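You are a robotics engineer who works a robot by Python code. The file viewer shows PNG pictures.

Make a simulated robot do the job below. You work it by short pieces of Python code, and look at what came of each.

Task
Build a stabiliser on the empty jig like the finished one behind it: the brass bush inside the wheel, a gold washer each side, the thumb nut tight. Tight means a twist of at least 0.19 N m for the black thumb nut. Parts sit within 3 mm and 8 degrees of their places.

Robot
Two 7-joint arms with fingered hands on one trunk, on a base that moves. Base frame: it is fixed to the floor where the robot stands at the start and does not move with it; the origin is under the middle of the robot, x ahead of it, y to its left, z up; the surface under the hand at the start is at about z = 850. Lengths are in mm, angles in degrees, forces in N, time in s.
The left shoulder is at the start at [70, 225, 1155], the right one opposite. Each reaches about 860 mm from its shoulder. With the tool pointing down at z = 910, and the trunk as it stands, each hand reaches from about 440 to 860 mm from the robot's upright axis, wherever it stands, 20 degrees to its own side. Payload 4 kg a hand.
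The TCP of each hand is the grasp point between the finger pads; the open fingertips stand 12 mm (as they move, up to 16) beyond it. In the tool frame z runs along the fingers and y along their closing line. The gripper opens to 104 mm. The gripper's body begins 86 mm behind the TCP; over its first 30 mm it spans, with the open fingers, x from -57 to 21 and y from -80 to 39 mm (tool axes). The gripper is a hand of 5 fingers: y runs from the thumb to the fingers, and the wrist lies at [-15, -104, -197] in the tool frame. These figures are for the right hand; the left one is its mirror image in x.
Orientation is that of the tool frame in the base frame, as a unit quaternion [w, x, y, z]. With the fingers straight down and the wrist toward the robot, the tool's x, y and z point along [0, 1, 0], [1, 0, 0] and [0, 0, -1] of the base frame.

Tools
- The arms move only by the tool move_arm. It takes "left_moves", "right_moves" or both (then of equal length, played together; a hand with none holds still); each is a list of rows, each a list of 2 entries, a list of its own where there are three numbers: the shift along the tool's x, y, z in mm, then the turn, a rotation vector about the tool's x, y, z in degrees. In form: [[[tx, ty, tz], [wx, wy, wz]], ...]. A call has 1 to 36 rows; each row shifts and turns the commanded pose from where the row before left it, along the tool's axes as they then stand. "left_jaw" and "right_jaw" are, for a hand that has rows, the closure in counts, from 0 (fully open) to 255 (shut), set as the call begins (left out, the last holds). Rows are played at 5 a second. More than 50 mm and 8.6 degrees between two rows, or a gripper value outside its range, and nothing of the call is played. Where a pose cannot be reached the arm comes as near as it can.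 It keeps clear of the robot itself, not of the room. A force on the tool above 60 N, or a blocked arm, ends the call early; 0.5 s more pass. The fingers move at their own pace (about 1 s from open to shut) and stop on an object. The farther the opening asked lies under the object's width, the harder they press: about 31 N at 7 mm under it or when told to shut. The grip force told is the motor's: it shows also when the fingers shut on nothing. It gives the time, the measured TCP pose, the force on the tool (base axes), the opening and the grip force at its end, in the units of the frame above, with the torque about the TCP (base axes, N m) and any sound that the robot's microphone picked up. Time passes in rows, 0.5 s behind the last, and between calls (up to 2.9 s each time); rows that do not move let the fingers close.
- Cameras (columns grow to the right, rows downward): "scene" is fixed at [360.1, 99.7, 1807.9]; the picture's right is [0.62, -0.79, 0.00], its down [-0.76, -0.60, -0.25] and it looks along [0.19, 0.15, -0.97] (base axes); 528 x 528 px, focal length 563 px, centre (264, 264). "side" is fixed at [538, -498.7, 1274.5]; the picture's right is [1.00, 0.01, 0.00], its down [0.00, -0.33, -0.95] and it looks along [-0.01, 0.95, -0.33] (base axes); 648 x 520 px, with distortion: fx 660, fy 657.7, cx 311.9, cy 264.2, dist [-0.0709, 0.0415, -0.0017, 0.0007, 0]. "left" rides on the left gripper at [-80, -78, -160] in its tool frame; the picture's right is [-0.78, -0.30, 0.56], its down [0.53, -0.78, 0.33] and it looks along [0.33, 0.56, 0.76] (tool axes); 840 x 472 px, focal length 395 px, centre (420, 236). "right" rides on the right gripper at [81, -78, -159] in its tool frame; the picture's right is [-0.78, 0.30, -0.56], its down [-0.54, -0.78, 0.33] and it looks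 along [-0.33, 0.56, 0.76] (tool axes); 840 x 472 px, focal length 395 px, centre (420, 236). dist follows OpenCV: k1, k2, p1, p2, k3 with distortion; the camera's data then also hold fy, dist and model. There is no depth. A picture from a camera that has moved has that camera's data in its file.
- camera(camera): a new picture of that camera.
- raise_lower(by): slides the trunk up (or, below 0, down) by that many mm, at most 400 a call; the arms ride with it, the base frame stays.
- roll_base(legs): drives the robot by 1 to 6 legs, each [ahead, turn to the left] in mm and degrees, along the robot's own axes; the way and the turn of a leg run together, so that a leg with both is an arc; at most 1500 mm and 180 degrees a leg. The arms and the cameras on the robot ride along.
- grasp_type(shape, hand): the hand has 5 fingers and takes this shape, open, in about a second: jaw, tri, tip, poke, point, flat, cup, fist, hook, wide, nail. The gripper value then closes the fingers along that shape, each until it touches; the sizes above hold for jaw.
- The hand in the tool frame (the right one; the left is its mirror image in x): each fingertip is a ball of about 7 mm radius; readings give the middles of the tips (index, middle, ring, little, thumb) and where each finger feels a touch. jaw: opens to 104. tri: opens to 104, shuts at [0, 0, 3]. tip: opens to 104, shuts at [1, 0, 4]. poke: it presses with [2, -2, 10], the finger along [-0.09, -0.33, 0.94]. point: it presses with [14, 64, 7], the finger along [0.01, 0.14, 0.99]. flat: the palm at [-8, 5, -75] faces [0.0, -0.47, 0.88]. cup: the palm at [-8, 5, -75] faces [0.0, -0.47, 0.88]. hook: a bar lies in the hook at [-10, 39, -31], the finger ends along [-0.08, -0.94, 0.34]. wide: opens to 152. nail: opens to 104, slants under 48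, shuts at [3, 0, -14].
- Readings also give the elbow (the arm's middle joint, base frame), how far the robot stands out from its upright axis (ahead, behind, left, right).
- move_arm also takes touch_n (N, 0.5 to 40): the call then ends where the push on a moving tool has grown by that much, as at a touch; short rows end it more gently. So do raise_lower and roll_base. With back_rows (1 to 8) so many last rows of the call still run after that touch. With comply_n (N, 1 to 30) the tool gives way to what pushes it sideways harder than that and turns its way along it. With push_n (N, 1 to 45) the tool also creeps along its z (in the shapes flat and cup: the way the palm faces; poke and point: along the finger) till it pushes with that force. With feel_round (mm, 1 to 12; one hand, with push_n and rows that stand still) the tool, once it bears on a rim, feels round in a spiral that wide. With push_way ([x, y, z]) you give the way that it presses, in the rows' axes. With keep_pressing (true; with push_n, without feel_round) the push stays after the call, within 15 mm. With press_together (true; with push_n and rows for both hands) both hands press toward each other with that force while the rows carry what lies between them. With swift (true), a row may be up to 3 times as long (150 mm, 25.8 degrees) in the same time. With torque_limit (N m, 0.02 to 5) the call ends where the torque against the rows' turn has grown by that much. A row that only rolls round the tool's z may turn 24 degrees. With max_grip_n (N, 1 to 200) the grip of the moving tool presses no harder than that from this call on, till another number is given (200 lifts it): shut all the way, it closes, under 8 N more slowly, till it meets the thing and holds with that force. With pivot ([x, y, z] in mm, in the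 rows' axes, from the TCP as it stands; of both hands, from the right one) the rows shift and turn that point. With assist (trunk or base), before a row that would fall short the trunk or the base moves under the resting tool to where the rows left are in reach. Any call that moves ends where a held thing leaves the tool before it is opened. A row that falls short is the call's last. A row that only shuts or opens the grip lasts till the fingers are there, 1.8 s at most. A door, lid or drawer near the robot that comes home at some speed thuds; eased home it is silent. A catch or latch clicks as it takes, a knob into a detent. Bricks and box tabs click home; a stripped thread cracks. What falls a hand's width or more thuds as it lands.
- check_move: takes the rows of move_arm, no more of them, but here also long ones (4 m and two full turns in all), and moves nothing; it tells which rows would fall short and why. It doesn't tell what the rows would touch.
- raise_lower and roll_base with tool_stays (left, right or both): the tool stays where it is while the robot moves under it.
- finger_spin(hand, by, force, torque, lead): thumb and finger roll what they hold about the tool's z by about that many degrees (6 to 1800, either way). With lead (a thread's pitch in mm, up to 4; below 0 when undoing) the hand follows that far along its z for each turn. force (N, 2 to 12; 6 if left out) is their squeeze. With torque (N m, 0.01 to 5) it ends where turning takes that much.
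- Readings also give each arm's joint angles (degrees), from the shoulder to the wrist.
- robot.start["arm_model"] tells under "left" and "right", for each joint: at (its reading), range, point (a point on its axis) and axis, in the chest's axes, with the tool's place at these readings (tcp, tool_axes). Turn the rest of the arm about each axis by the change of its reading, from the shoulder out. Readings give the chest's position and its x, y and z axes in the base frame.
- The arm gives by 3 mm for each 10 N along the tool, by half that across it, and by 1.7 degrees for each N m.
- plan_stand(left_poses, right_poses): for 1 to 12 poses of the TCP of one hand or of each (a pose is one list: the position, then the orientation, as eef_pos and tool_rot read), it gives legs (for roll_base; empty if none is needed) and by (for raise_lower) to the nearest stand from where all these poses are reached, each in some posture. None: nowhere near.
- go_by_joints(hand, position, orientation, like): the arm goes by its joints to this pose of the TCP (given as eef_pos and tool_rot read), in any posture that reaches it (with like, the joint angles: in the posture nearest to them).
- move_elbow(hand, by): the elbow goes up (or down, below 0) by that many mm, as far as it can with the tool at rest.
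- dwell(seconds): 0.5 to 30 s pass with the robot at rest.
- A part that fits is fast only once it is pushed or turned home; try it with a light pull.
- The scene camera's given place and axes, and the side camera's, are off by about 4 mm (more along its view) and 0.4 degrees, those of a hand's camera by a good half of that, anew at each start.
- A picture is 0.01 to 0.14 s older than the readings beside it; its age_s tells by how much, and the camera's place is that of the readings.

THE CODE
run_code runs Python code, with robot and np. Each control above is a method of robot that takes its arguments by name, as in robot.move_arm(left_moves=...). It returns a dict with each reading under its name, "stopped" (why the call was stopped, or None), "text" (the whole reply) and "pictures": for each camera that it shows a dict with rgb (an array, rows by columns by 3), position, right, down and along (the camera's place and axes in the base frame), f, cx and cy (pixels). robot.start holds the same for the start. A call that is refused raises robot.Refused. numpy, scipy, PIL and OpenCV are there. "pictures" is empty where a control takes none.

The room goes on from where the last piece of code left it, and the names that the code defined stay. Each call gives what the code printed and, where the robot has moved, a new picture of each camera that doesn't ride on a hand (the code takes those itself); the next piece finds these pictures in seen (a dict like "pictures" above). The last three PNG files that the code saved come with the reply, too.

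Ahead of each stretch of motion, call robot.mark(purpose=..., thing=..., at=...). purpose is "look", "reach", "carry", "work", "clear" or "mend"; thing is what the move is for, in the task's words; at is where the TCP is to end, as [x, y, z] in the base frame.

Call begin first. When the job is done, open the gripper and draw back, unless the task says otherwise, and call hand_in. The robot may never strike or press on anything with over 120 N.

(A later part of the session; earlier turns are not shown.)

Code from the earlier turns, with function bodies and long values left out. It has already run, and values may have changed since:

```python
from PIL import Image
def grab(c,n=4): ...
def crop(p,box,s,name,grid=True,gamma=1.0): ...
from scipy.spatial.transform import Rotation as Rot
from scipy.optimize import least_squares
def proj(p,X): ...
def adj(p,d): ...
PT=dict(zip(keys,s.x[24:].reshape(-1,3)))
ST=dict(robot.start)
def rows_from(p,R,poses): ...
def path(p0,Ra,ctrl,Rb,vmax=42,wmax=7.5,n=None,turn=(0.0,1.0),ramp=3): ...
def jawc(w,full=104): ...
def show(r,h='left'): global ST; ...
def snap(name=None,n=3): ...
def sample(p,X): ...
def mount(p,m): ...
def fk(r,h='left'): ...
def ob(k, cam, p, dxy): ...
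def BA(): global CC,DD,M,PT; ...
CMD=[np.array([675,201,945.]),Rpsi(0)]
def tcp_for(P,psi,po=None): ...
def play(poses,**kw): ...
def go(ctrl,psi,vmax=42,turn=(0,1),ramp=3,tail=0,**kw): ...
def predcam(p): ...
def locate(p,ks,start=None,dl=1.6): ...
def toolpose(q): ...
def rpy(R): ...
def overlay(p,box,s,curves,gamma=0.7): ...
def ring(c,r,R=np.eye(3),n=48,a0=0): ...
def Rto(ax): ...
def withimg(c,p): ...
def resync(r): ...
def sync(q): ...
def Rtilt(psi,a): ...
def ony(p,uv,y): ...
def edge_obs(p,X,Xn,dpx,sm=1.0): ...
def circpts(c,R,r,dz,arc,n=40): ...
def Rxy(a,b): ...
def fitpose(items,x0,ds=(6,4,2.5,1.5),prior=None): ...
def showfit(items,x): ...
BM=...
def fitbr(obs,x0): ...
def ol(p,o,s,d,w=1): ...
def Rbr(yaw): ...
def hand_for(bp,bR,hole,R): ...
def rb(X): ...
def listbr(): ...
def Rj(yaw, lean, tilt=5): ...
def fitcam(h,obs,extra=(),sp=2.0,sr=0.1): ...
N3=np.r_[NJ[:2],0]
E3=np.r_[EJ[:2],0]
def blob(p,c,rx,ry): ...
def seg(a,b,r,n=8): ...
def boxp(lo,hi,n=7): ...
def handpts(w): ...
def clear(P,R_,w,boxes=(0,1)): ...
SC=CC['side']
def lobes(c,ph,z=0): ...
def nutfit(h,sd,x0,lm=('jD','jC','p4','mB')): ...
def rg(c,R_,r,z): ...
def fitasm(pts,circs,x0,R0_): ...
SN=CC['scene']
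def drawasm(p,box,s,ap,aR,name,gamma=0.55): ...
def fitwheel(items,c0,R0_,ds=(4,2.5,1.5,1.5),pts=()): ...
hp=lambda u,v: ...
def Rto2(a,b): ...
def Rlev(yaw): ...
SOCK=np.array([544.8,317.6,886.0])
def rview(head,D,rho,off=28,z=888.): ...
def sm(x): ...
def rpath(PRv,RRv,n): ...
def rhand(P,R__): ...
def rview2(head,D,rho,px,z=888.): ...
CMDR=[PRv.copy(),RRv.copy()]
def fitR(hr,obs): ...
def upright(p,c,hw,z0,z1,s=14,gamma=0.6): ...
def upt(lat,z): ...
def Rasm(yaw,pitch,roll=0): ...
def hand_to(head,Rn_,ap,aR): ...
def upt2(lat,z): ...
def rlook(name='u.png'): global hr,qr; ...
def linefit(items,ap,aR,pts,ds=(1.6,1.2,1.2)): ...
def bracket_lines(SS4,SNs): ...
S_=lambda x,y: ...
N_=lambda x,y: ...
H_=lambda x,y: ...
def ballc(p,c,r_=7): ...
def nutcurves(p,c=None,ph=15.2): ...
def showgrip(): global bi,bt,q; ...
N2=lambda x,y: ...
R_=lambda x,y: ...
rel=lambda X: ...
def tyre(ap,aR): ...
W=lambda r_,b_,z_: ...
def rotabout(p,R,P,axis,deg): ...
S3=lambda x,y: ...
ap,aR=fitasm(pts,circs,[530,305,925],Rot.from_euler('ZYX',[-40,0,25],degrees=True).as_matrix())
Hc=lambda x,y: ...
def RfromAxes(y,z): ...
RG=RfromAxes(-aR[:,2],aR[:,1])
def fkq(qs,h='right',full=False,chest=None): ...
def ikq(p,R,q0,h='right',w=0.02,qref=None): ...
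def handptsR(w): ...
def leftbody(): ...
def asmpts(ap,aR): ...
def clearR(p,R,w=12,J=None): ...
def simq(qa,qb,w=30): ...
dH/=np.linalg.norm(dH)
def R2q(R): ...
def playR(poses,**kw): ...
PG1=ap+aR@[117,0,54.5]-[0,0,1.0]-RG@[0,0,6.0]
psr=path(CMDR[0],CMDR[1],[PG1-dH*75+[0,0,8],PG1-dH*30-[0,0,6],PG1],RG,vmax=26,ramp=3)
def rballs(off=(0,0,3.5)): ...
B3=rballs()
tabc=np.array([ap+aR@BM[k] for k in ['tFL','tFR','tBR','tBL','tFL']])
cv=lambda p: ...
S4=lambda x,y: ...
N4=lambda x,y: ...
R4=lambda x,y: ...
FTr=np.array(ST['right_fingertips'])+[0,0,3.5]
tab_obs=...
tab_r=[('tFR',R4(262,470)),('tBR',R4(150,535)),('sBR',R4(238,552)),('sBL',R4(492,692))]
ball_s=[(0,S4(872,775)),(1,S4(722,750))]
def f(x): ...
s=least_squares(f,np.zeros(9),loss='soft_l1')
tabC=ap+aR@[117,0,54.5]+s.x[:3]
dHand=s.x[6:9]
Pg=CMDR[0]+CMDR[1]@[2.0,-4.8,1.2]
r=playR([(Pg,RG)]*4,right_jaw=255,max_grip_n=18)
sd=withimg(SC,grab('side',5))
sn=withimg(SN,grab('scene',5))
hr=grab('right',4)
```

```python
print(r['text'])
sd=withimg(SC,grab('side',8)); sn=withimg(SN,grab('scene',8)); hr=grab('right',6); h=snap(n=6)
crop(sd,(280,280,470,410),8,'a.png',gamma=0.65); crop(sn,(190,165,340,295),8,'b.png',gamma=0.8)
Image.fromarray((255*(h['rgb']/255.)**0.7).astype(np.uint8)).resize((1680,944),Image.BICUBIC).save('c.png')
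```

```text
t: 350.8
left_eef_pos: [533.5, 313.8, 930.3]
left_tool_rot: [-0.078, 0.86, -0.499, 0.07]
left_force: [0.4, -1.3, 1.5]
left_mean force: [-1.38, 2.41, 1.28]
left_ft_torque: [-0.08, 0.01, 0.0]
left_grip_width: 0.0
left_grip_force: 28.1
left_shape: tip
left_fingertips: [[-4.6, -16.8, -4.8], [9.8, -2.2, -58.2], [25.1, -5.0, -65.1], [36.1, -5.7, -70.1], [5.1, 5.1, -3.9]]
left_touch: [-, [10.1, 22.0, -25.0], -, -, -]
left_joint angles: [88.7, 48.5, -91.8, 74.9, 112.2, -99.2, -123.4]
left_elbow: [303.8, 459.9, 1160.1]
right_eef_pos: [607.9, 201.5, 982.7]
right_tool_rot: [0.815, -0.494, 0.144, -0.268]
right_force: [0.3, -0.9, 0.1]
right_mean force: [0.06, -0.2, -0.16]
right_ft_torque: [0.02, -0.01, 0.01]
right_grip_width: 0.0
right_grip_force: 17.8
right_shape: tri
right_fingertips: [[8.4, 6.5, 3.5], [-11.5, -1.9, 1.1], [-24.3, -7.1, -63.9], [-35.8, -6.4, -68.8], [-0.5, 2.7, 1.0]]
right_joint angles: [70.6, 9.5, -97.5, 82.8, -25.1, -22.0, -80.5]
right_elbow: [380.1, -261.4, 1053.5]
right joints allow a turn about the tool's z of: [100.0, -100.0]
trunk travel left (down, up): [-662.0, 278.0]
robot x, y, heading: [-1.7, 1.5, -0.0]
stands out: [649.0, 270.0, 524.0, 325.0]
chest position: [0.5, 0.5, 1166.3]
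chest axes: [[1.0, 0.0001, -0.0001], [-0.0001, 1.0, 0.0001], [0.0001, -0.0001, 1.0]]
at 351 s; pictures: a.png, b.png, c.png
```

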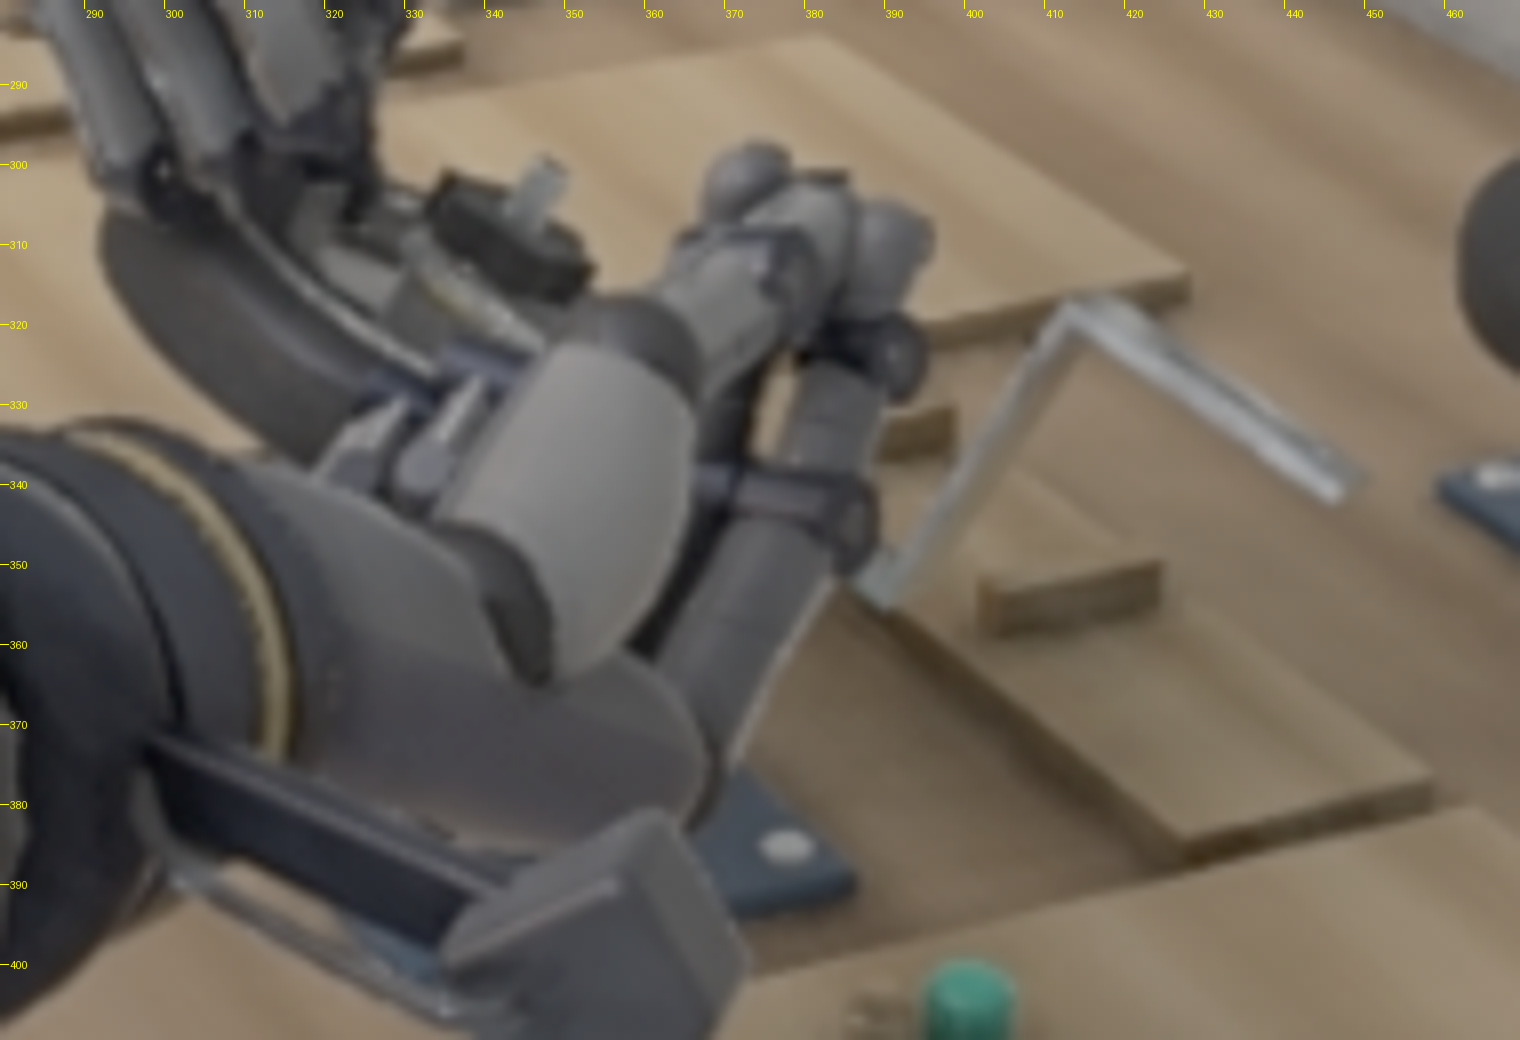

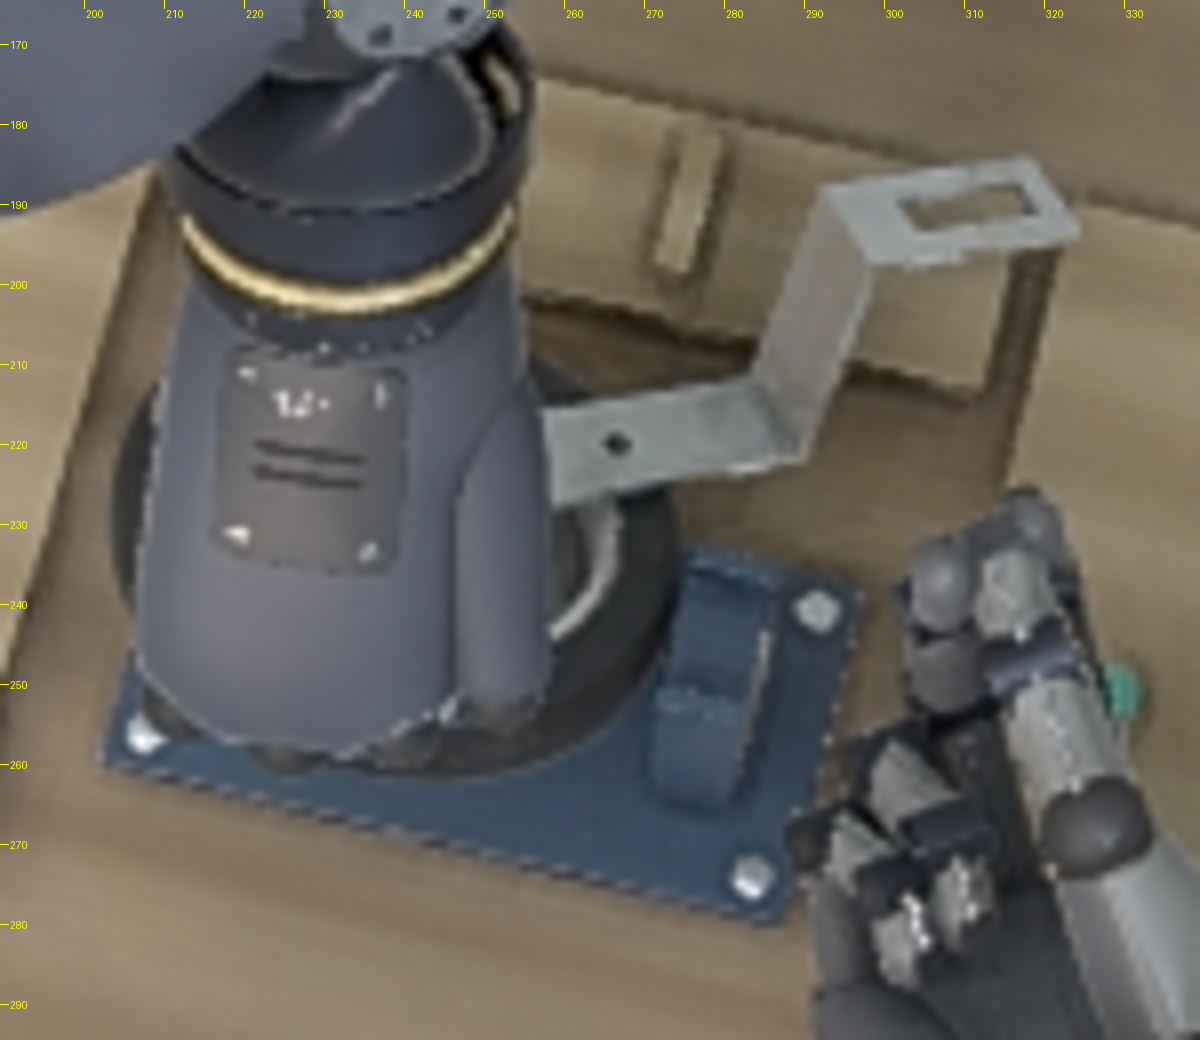

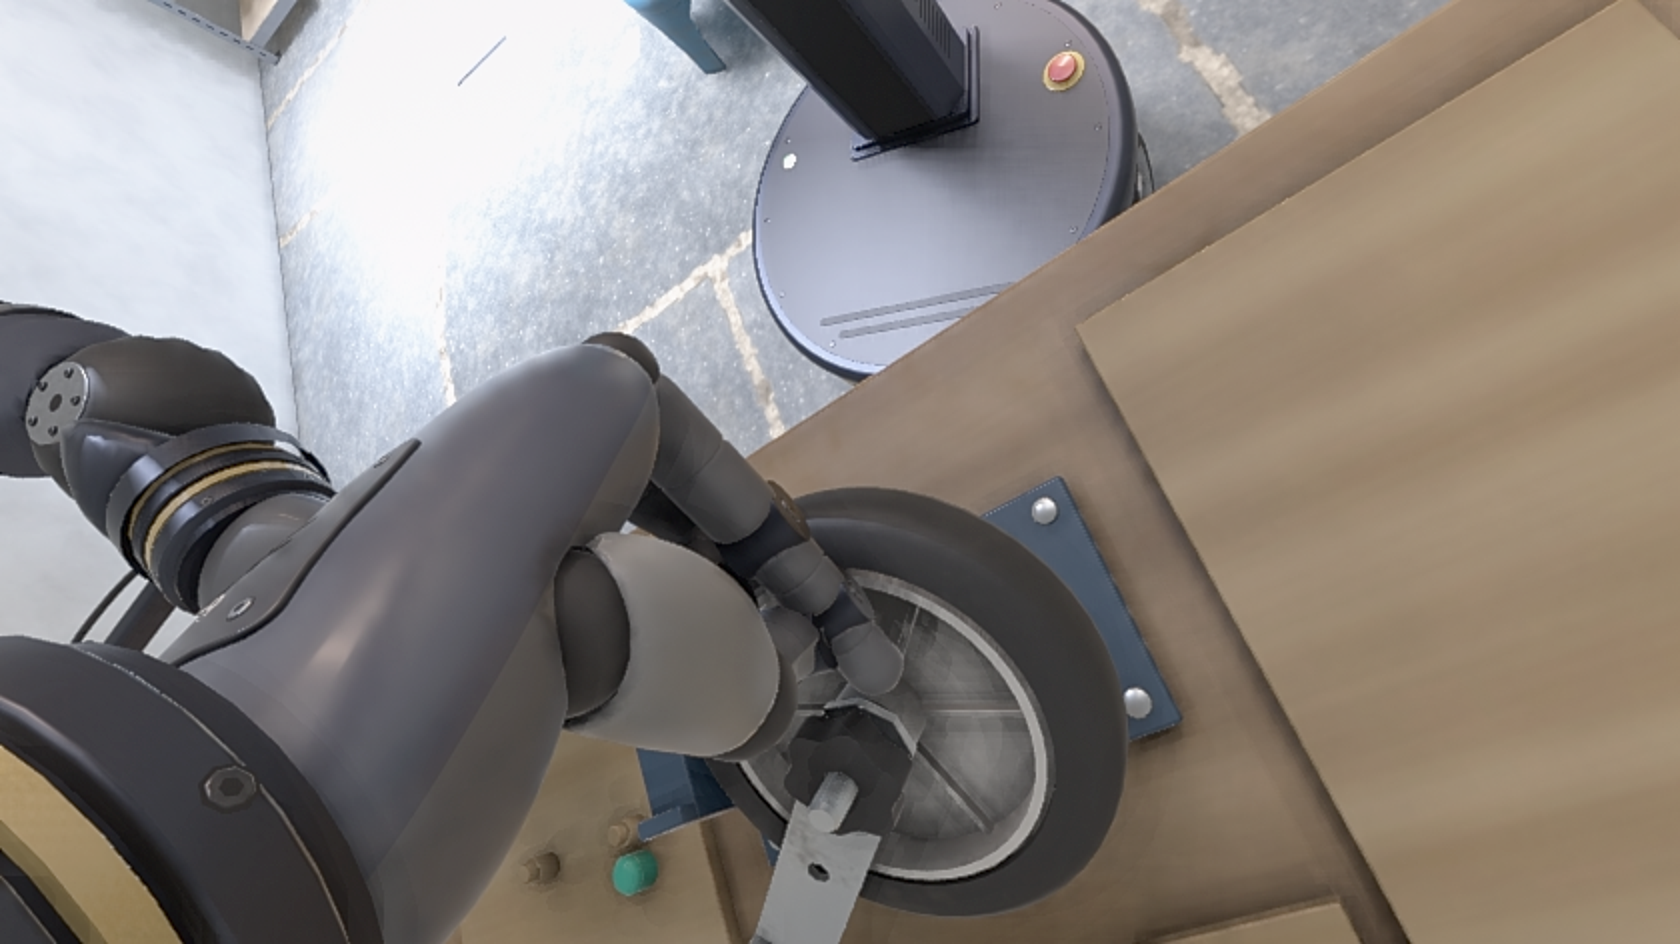

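```python
Image.fromarray((255*(hr['rgb']/255.)**0.7).astype(np.uint8)).resize((1680,944),Image.BICUBIC).save('d.png')
```

```text
at 351 s; pictures: d.png
```

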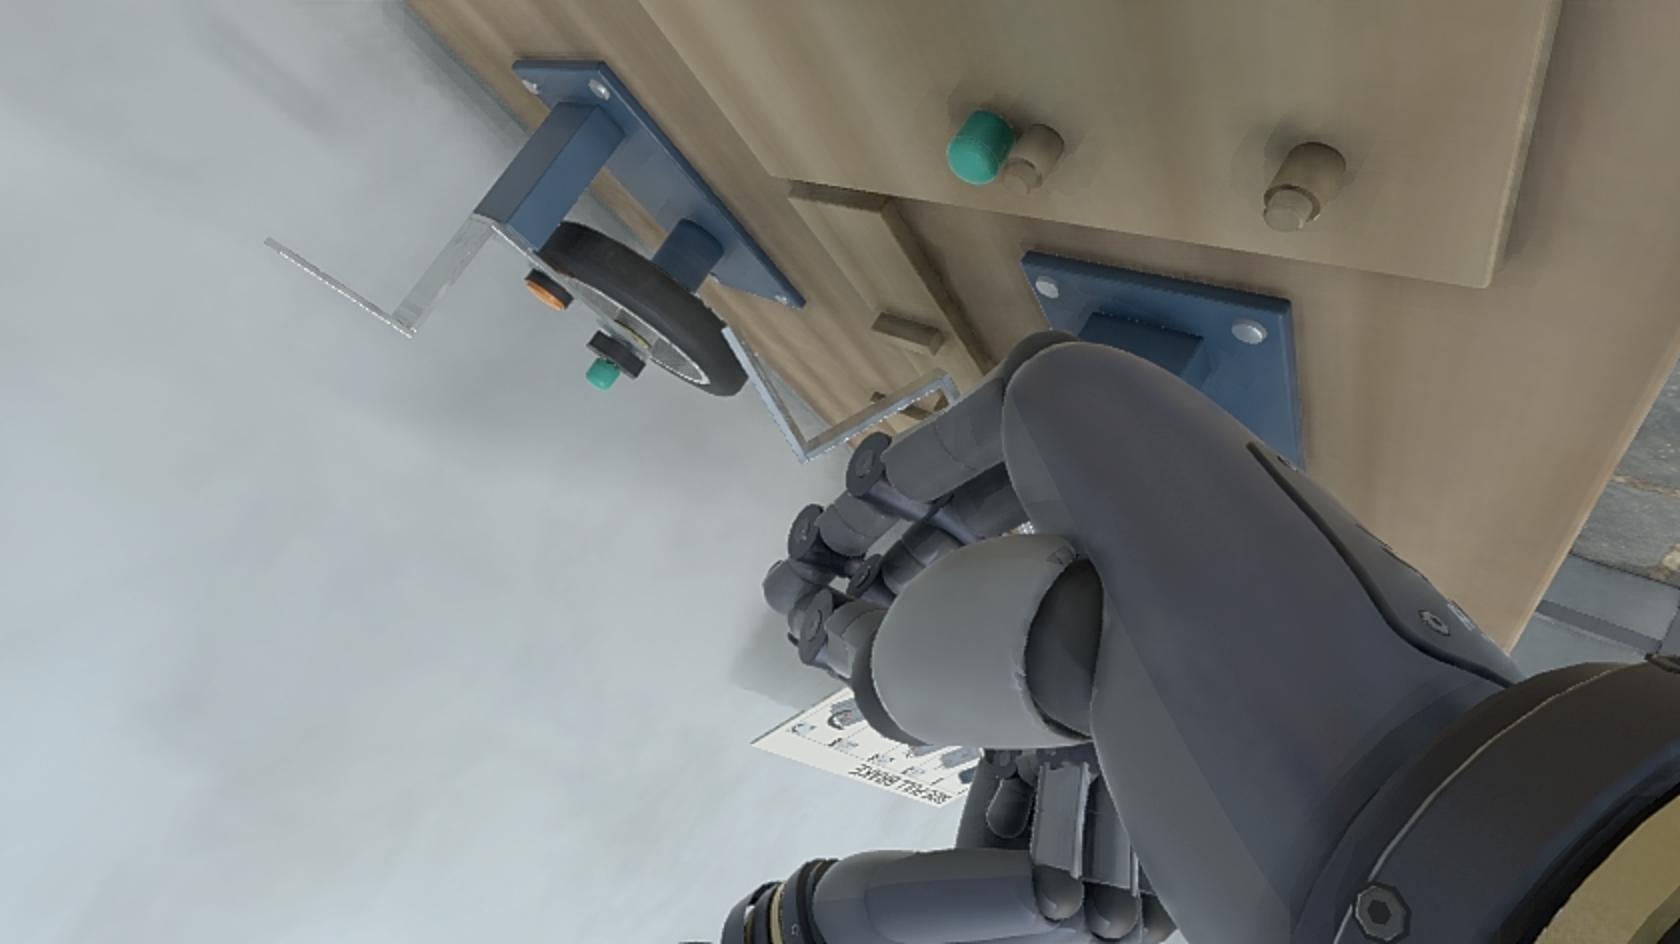

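```python
S5=lambda x,y: np.array([280+x/8-0.4,280+y/8]); N5=lambda x,y: np.array([190+x/8,165+y/8])
q=fitcam(h,[(PT['jA'],hp(1137,703)),(PT['jB'],hp(1044,510))],sp=2.0,sr=0.1)
pts=[(sd,'tFL',S5(1068,303),1),(sd,'tFR',S5(1346,489),1),(sd,'tBR',S5(1372,478),.5),(sd,'lF',S5(885,610),1),(sd,(0,0,22.1),S5(550,162),1),
(sn,'tBL',N5(820,187),1),(sn,'tBR',N5(1030,157),1),(sn,'tFR',N5(1082,235),1),(sn,'tFL',N5(872,265),1),(sn,'S',N5(617,443),1),(sn,'iB',N5(750,375),.7),
(q,(0,0,22.1),hp(824,818),0.6),(q,'S',hp(819,871),0.6)]
ap,aR=fitasm(pts,[],[565,330,915],Rot.from_euler('ZYX',[-35,20,-30],degrees=True).as_matrix())
def report(ap,aR):
    for k,X in dict(nut=(0,0,7.3),headbot=(0,0,-39.3),washer=(0,0,-34),wheelc=(0,0,-19),bolttop=(0,0,22.1),footF=(90,-11.6,-3),footB=(90,11.6,-3),tabend=(140,11.6,53),com=(17,0,-10)).items(): print(k,np.round(ap+aR@X,1),np.round(rel(ap+aR@X),1))
    RBs=np.array([rel(x) for x in tyre(ap,aR)]); print('low',RBs[RBs[:,2].argmin()],'high',RBs[RBs[:,2].argmax()],'rmax',RBs[RBs[:,0].argmax()])
    dp=np.hypot(np.maximum(70-RBs[:,0],0),np.maximum(np.abs(RBs[:,1])-17.3,0)); print('pillar gap',dp.min(),RBs[dp.argmin()])
    print('axis rb',rb(aR[:,2]),'tilt',np.degrees(np.arccos(aR[2,2])),'x',rb(aR[:,0]))
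report(ap,aR)
tp,tR=toolpose(q); print('tool',tp,rel(tp),rpy(tR),'cmd',CMD[0],rpy(CMD[1]))
FT=np.array(ST['left_fingertips'])+[0,0.5,3.7]
for X in (FT[0],FT[4],np.array([10.1,22.5,-22])): X=tp+tR@X; print(rel(X),'in asm',aR.T@(X-ap))
drawasm(sd,(280,280,470,410),7,ap,aR,'a.png'); drawasm(q,(280,200,650,472),4,ap,aR,'b.png'); drawasm(sn,(190,165,340,295),8,ap,aR,'c.png')
```

```text
d [-1.27  0.51 -3.55  0.01  0.01 -0.01] res [-0.2 -0.2  0.3  0.1]
hole [565.69 316.7  921.35] ZYX [-32.74  23.24 -19.25] axis [0.49 0.08 0.87] res [-0.4 -0.4 -0.5  0.2  0.2 -0.1  0.2  0.3  0.2  0.8 -0.2  0.4 -0.3  0.2 -0.3 -0.3 -0.3  0.2 -0.5  0.1 -0.3  0.3 -0.1  0.3 -0.6  1. ]
nut [569.3 317.3 927.7] [ 10.5  22.1 927.7]
headbot [546.4 313.7 887.3] [  4.2  -0.2 887.3]
washer [549.  314.1 891.9] [  4.9   2.3 891.9]
wheelc [556.3 315.3 904.9] [  6.9   9.5 904.9]
bolttop [576.6 318.4 940.5] [ 12.5  29.2 940.5]
footF [629.1 261.7 886.7] [ 85.9  53.4 886.7]
footB [638.4 281.8 879.7] [ 71.5  70.2 879.7]
tabend [704.6 261.2 908.6] [117.8 121.8 908.6]
com [573.9 307.5 906. ] [ 21.3  22.3 906. ]
low [ 19.09  54.24 869.08] high [ -5.23 -35.18 940.66] rmax [ 67.77   7.6  899.88]
pillar gap 2.2315672933457478 [ 67.77   7.6  899.88]
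axis rb [0.14 0.48 0.87] tilt 29.83300546569698 x [ 0.77  0.5  -0.39]
tool [532.73 313.67 928.18] [ -1.45 -12.61 928.18] [   2.58   11.79 -149.89] cmd [533.24 315.04 932.06] [   2.51   11.88 -149.82]
[ -7.6    2.64 932.38] in asm [-25.5   -4.33  -0.41]
[  4.14 -17.67 927.45] in asm [-24.55 -24.82 -12.81]
[ 10.16 -38.22 945.54] in asm [-37.23 -48.92  -6.13]
at 351 s; pictures: a.png, b.png, c.png
```

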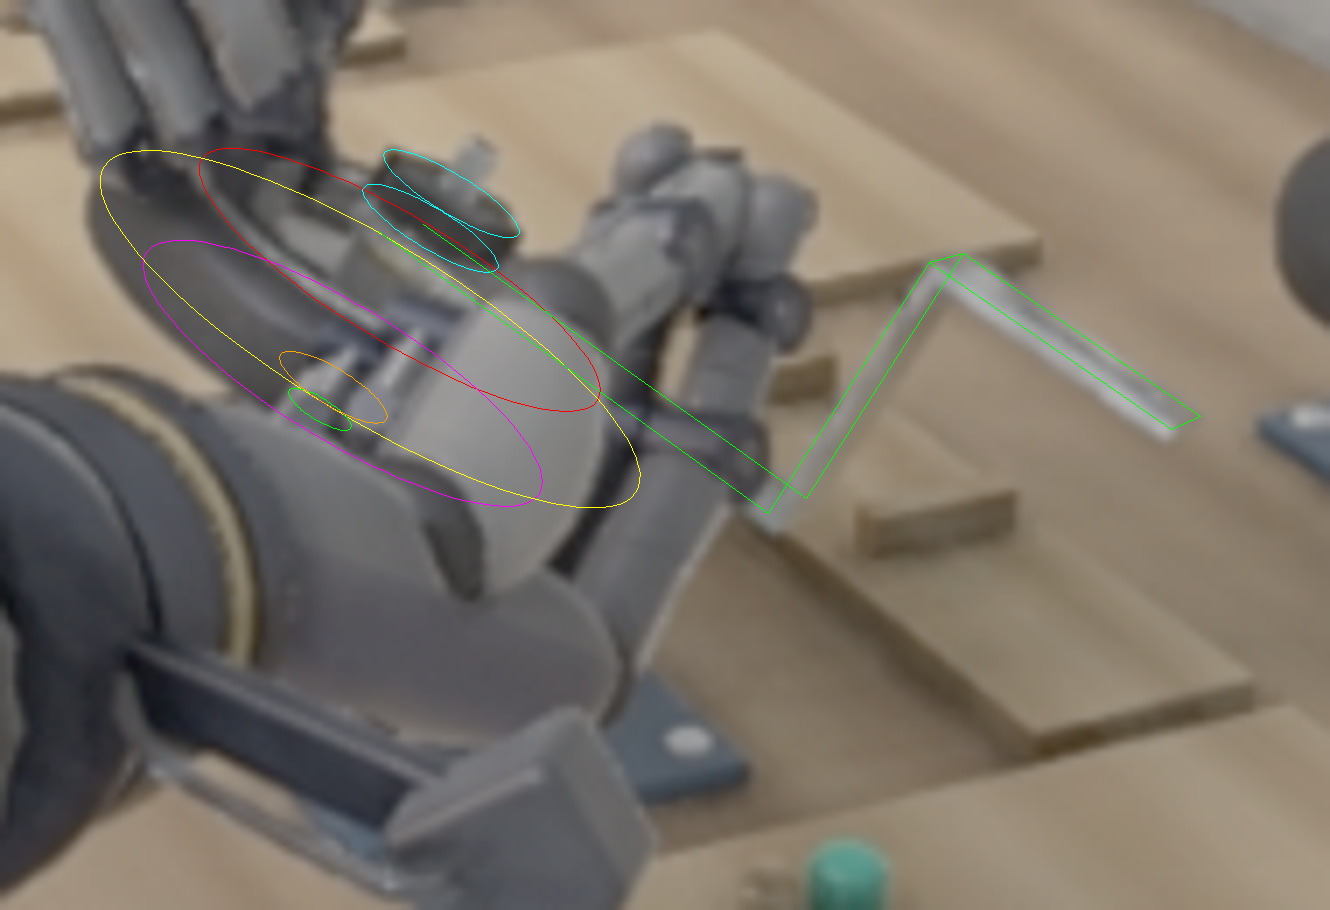

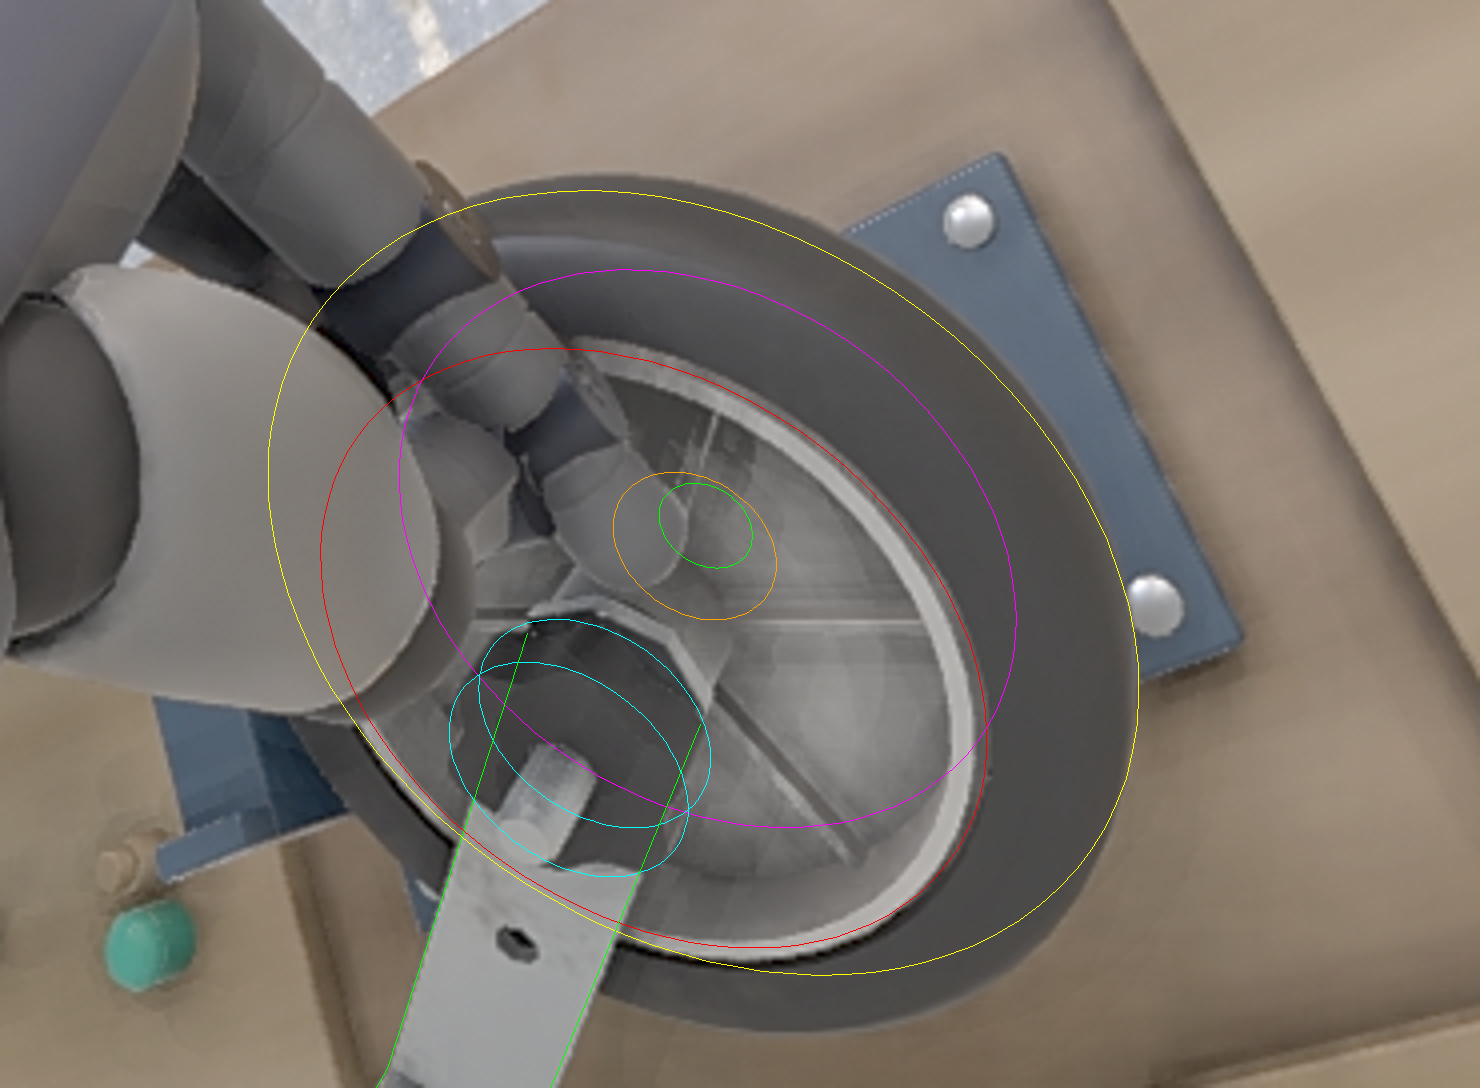

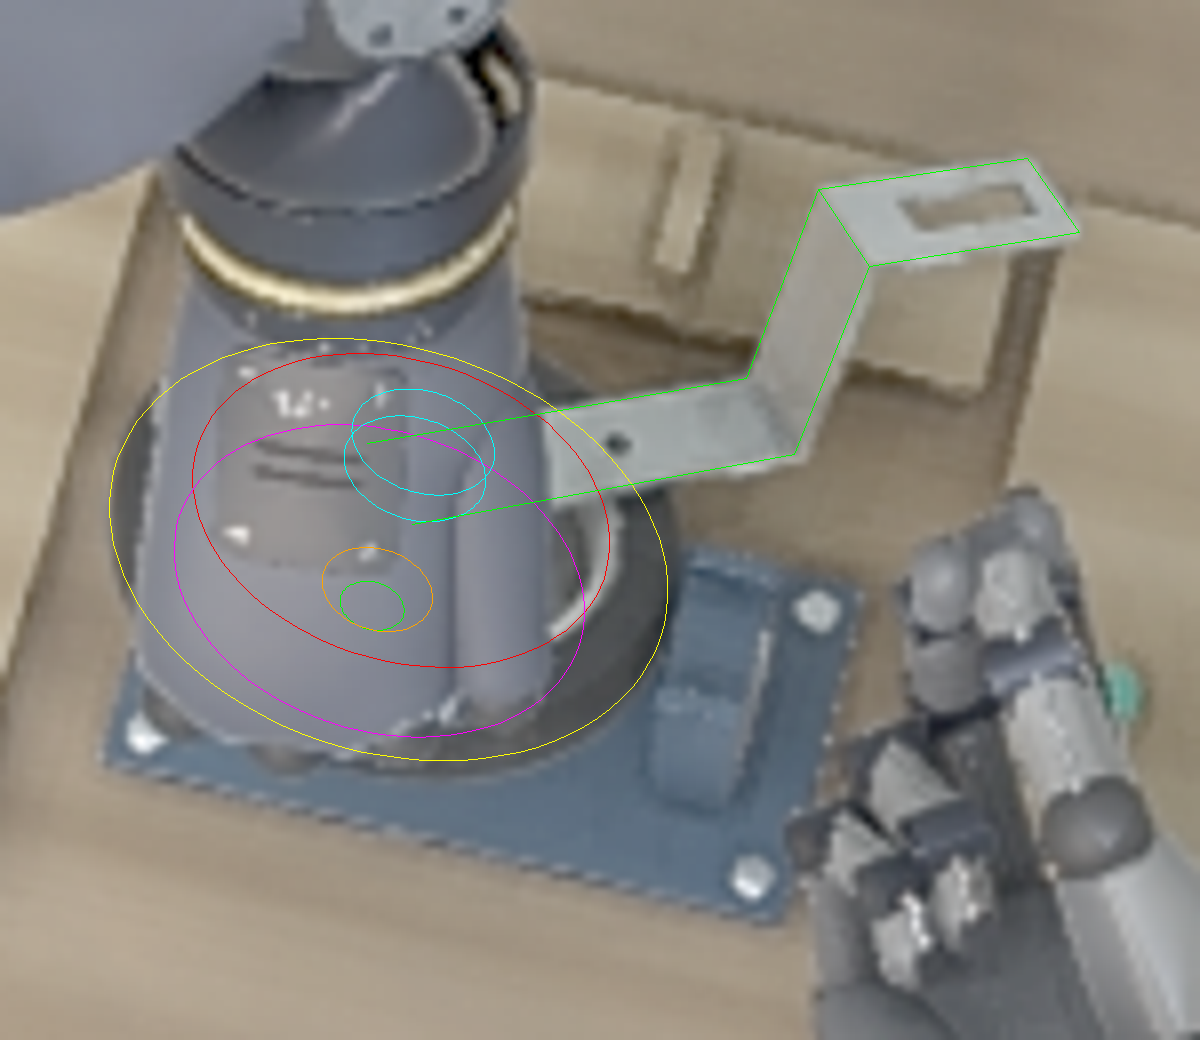

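```python
tp,tR=toolpose(q)
LK=[tp+tR@np.array(x,float) for x in [(-3,22,-30),(10,27,-28),(27,24,-31),(44,17,-40)]]
print('left knuckles',[np.round(rel(x)) for x in LK])
Hh=lambda hd,pt: np.array([np.cos(np.radians(hd))*np.cos(np.radians(pt)),np.sin(np.radians(hd))*np.cos(np.radians(pt)),-np.sin(np.radians(pt))])
beta=278; Cp=ap+aR@[51*np.cos(np.radians(beta)),51*np.sin(np.radians(beta)),-8]; Bc=Cp+7*aR[:,2]; print('contact',rel(Cp),'ball',rel(Bc))
qR=np.array(ST['right_joint angles'])
for hd,pt in [(35,15),(45,15),(55,15)]:
    z_=Hh(hd,pt); RP=RfromAxes(Hh(hd-90,0),z_); PP=Bc-RP@[2.6,0.3,6.5]
    x,e=ikq(PP,RP,qR); 
    fing=[PP+RP@(np.array([2.6,0.3,6.5])-np.array([-0.09,-0.33,0.94])*s_) for s_ in range(0,85,5)]
    dl=min(np.linalg.norm(a-b) for a in fing for b in LK)
    kn=[PP+RP@np.array(v,float) for v in [(-10,27,-28),(-27,24,-31),(-44,17,-40),(-10,0,-45),(-27,-5,-52),(0,-30,-35)]]
    Tt=tyre(ap,aR); dk=[round(np.linalg.norm(Tt-k,axis=1).min()) for k in kn]
    print(hd,np.round(x),round(e,2),'wrist',np.round(rel(PP+RP@[-15,-104,-197])),'finger-left',round(dl),'knuckle-tyre',dk,[np.round(rel(k)) for k in kn[:3]], 'shaft-tyre',[round(np.linalg.norm(Tt-k,axis=1).min(),1) for k in fing[:5]])
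for k in LK: print(proj(sd,k))
```

```text
left knuckles [array([ -3., -41., 953.]), array([ 10., -44., 950.]), array([ 27., -40., 955.]), array([ 43., -34., 966.])]
contact [ 45.18 -18.28 926.91] ball [ 46.13 -14.93 932.98]
35 [  68.  -23. -107.   69.   -3.  -93. -172.] 9.17 wrist [ -20. -232.  969.] finger-left 29 knuckle-tyre [33, 35, 46, 34, 42, 20] [array([ 79., -46., 930.]), array([ 77., -54., 914.]), array([ 73., -68., 900.])] shaft-tyre [np.float64(7.1), np.float64(7.8), np.float64(10.0), np.float64(12.1), np.float64(15.5)]
45 [  79.  -23. -117.   73.    8.  -87. -164.] 0.02 wrist [  19. -240.  969.] finger-left 31 knuckle-tyre [34, 35, 47, 37, 45, 25] [array([ 84., -40., 930.]), array([ 84., -48., 914.]), array([ 82., -63., 900.])] shaft-tyre [np.float64(7.1), np.float64(8.2), np.float64(10.7), np.float64(13.1), np.float64(16.6)]
55 [  87.  -20. -125.   79.   10.  -77. -157.] 0.01 wrist [  58. -241.  969.] finger-left 32 knuckle-tyre [34, 35, 47, 40, 47, 29] [array([ 88., -33., 930.]), array([ 89., -41., 914.]), array([ 89., -56., 900.])] shaft-tyre [np.float64(7.1), np.float64(8.5), np.float64(11.4), np.float64(14.0), np.float64(17.6)]
[295.78 296.43]
[297.41 302.08]
[305.15 303.03]
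[314.94 298.59]
at 351 s; pictures: none, as the robot has not moved
```

```python
robot.mark(purpose="mend",thing="wheel",at=[float(v) for v in Bc])
r=show(robot.grasp_type(shape='poke',hand='right'),'right')
FT=np.array(r['right_fingertips'])+[0,0,3.5]
CMDR[0]=CMDR[0]+dHand   # camera-corrected place of the right tool
def pokepts():
    L=seg(tuple(FT[0]),(10,28,-72),8.5)
    for k,m,t in [((-10,27,-28),(-10,32,-72),FT[1]),((-27,24,-31),(-27,30,-75),FT[2]),((-44,17,-40),(-44,26,-78),FT[3])]:
        L+=seg(k,m,9.5)+seg(k,tuple(t),9)
    L+=seg(tuple(FT[4]),(0,-45,-65),12)+boxp((-58,-55,-129),(23,41,-80))+seg((-15,-50,-125),(-15,-104,-197),42)+[(np.array([86,-88,-174.]),30)]
    return np.array([a for a,_ in L]),np.array([b for _,b in L])
PKX,PKr=pokepts()
qL=np.array(ST['left_joint angles']); LB,LBr=leftbody()
LB=np.r_[LB[-24:],np.array([a+(b-a)*t for a,b in zip(LK,[tp+tR@np.array(x,float) for x in [(-8,28,-72),(10,32,-72),(27,30,-75),(44,26,-78)]]) for t in np.linspace(0,1,6)]),[tp+tR@np.array(x,float) for x in [(45,0,-100),(45,-30,-115),(20,0,-110),(15,-60,-140),(15,-104,-197)]]]
LBr=np.r_[LBr[-24:],np.full(24,9.5),[18,18,25,42,42]]
def clearP(p,R):
    Y=p+PKX@R.T; Yr=np.stack([(Y-SOCK)@E3,(Y-SOCK)@N3,Y[:,2]],1)
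    dpil=(np.linalg.norm(np.maximum(np.maximum(np.array([70,-17.3,850])-Yr,Yr-np.array([87.5,17.3,923.7])),0),axis=1)-PKr).min()
    db=(np.hypot(np.maximum(-92-Yr[:,1],0),np.maximum(Yr[:,2]-868,0))-PKr).min()
    dl=(np.linalg.norm(Y[:,None]-LB[None],axis=2)-PKr[:,None]-LBr[None]).min()
    da=(np.linalg.norm(Y[:,None]-asmpts(ap,aR)[None],axis=2)-PKr[:,None]).min()
    return [int(round(v)) for v in (dpil,db,dl,da)]
RP=RfromAxes(Hh(53-90,0),Hh(53,17))@Rot.from_euler('z',8,degrees=True).as_matrix()
print('tool y',RP[:,1],'ik',ikq(Bc-RP@FT[0],RP,qR))
PP=Bc-RP@FT[0]; fd=RP@[-0.09,-0.33,0.94]
Ph=PP+7*aR[:,2]
psr=path(CMDR[0],CMDR[1],[CMDR[0]-dH*55,Ph-fd*75+[0,0,8],Ph-fd*25+[0,0,2],Ph],RP,vmax=22,wmax=7.5,turn=(0.0,0.68))
print(len(psr)); print([clearP(*p_) for p_ in psr])
print(robot.check_move(right_moves=rows_from(CMDR[0],CMDR[1],psr))['text'][:500])
hr=grab('right',4); Image.fromarray((255*(hr['rgb']/255.)**0.7).astype(np.uint8)).resize((1680,944),Image.BICUBIC).save('d.png')
```

```text
t 352.4 stop None | pos [608.5 203.2 982.1] rpy [176.39  62.13  51.63] F [0.1, 0.2, 0.8] T [-0.06, -0.04, 0.02] w 0.0 gf 0.2
    right_fingertips: [[1.7, 2.7, 4.2], [-9.1, -3.5, -42.4], [-24.8, -6.3, -49.0], [-38.1, -9.3, -56.4], [10.2, 1.4, -39.1]]
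tool y [ 0.77 -0.63 -0.13] ik (array([  88.14,  -20.97, -121.12,   79.54,   18.1 ,  -77.36, -156.2 ]), np.float64(0.014990334943153709))
21
[[26, 12, 51, 49], [30, 14, 56, 54], [37, 18, 65, 61], [46, 23, 74, 71], [56, 26, 82, 80], [63, 29, 80, 88], [64, 33, 76, 90], [61, 37, 70, 85], [56, 42, 63, 79], [51, 46, 55, 72], [46, 50, 47, 65], [41, 50, 39, 57], [36, 50, 31, 49], [32, 50, 24, 41], [27, 46, 18, 32], [22, 43, 13, 25], [18, 39, 10, 18], [16, 36, 11, 12], [16, 33, 10, 8], [13, 31, 6, 6], [11, 30, 5, 6]]
every row is in reach
right fingertips at the last pose, as now bent (base frame): [[552.0, 267.0, 946.0], [516.0, 232.0, 950.0], [504.0, 224.0, 938.0], [496.0, 219.0, 929.0], [526.0, 237.0, 962.0]]
at 353 s; pictures: scene, side, d.png
```

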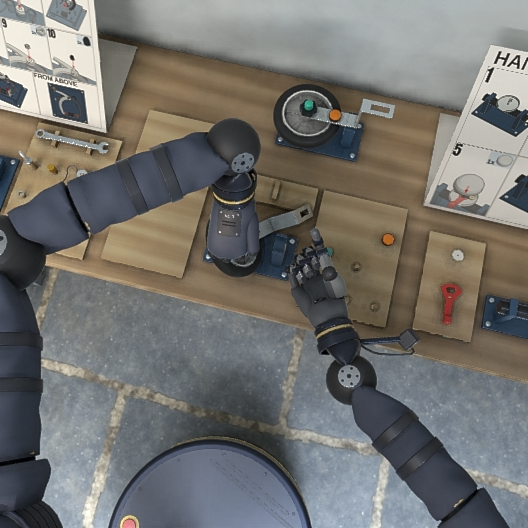

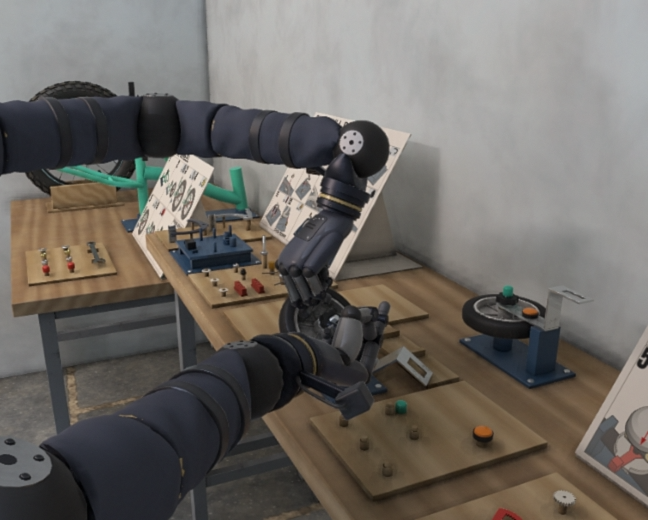

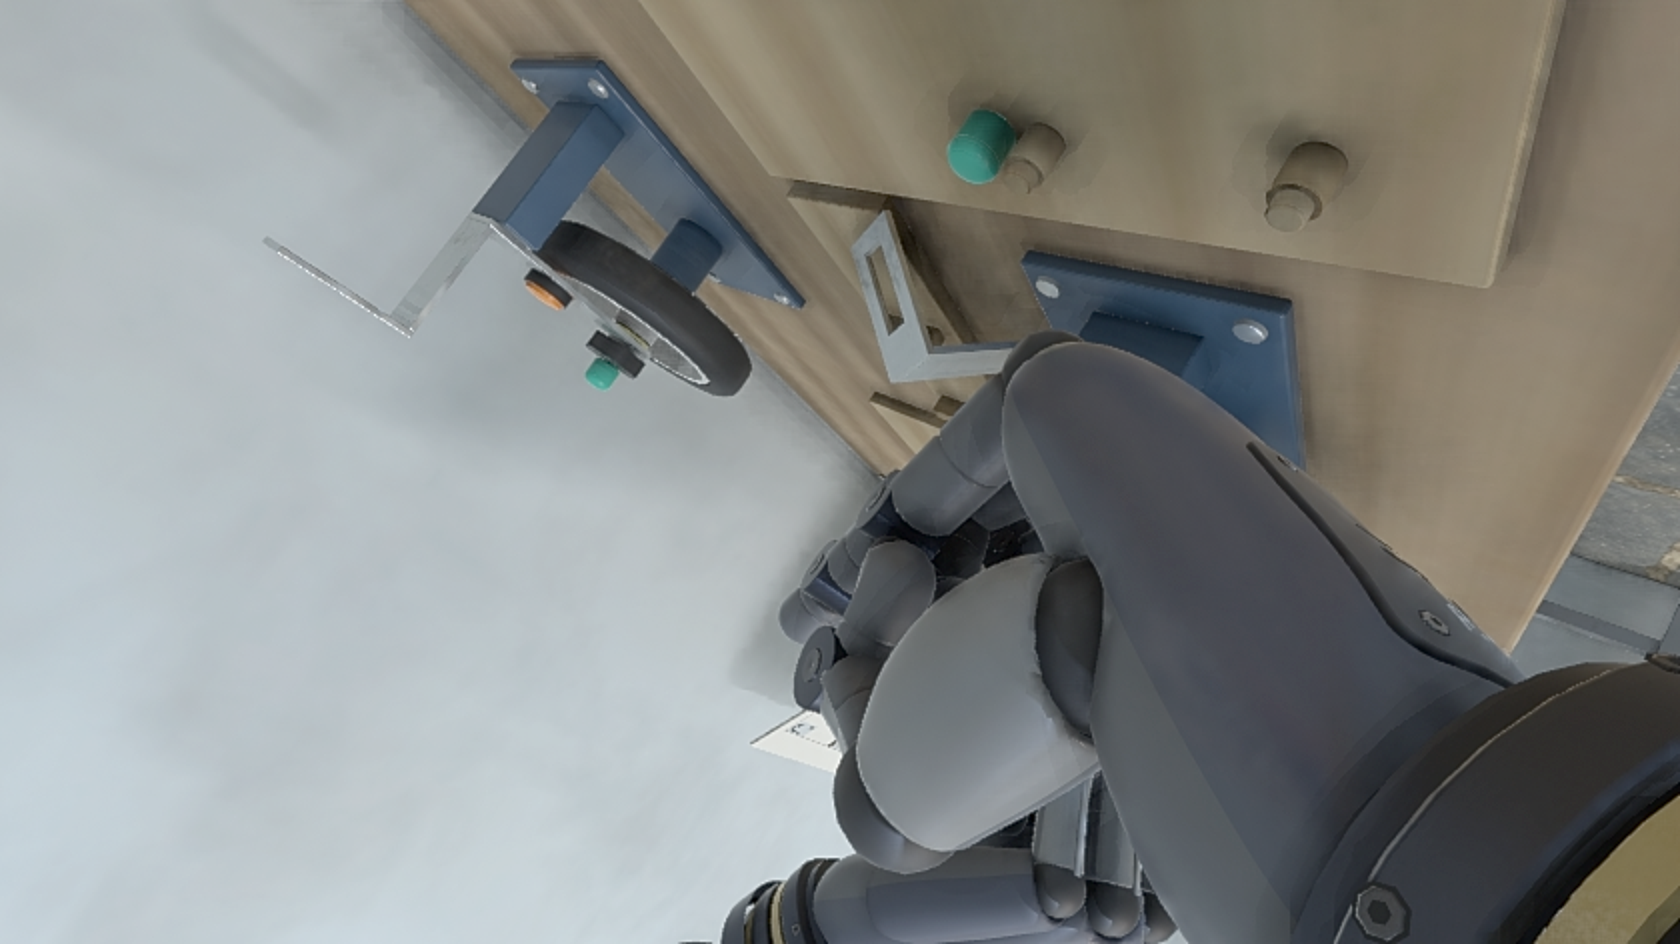

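```python
print(r['left_force'],r['left_touch'],r['left_fingertips'])
sd=withimg(SC,grab('side',8)); sn=withimg(SN,grab('scene',8)); hr=grab('right',6); h=snap(n=6)
crop(sd,(270,270,460,410),8,'a.png',gamma=0.65); crop(sn,(190,165,340,295),8,'b.png',gamma=0.8)
Image.fromarray((255*(h['rgb']/255.)**0.7).astype(np.uint8)).resize((1680,944),Image.BICUBIC).save('c.png')
```

```text
Traceback (most recent call last):
  File "code193", line 1, in <module>
    print(r['left_force'],r['left_touch'],r['left_fingertips'])
                          ~^^^^^^^^^^^^^^
KeyError: 'left_touch'
at 353 s; pictures: none, as the robot has not moved
```

```python
print(r['text'])
sd=withimg(SC,grab('side',8)); sn=withimg(SN,grab('scene',8)); hr=grab('right',6); h=snap(n=6)
crop(sd,(270,270,460,410),8,'a.png',gamma=0.65); crop(sn,(190,165,340,295),8,'b.png',gamma=0.8)
Image.fromarray((255*(h['rgb']/255.)**0.7).astype(np.uint8)).resize((1680,944),Image.BICUBIC).save('c.png')
```

```text
t: 352.4
left_eef_pos: [531.7, 315.2, 928.9]
left_tool_rot: [-0.078, 0.861, -0.498, 0.07]
left_force: [0.7, 0.5, 0.8]
left_ft_torque: [-0.04, 0.03, 0.0]
left_grip_width: 0.0
left_grip_force: 28.3
left_shape: tip
left_fingertips: [[-5.9, -18.5, -5.9], [8.3, -0.3, -57.8], [25.6, -4.0, -66.4], [37.0, -6.1, -70.6], [0.4, 17.5, -7.6]]
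left_joint angles: [88.7, 48.5, -91.8, 74.9, 112.2, -99.2, -123.3]
left_elbow: [304.5, 458.6, 1160.0]
right_eef_pos: [608.5, 203.2, 982.1]
right_tool_rot: [0.814, -0.496, 0.144, -0.266]
right_force: [0.1, 0.2, 0.8]
right_ft_torque: [-0.06, -0.04, 0.02]
right_grip_width: 0.0
right_grip_force: 0.2
right_shape: poke
right_fingertips: [[1.7, 2.7, 4.2], [-9.1, -3.5, -42.4], [-24.8, -6.3, -49.0], [-38.1, -9.3, -56.4], [10.2, 1.4, -39.1]]
right_joint angles: [70.7, 9.5, -97.6, 82.8, -24.9, -22.0, -80.5]
right_elbow: [381.3, -257.3, 1055.3]
trunk travel left (down, up): [-662.0, 278.0]
robot x, y, heading: [-1.7, 1.5, 0.1]
stands out: [649.0, 270.0, 524.0, 325.0]
chest position: [0.6, 0.9, 1166.1]
chest axes: [[1.0, 0.0009, -0.0001], [-0.0009, 1.0, -0.0002], [0.0001, 0.0002, 1.0]]
at 353 s; pictures: a.png, b.png, c.png
```

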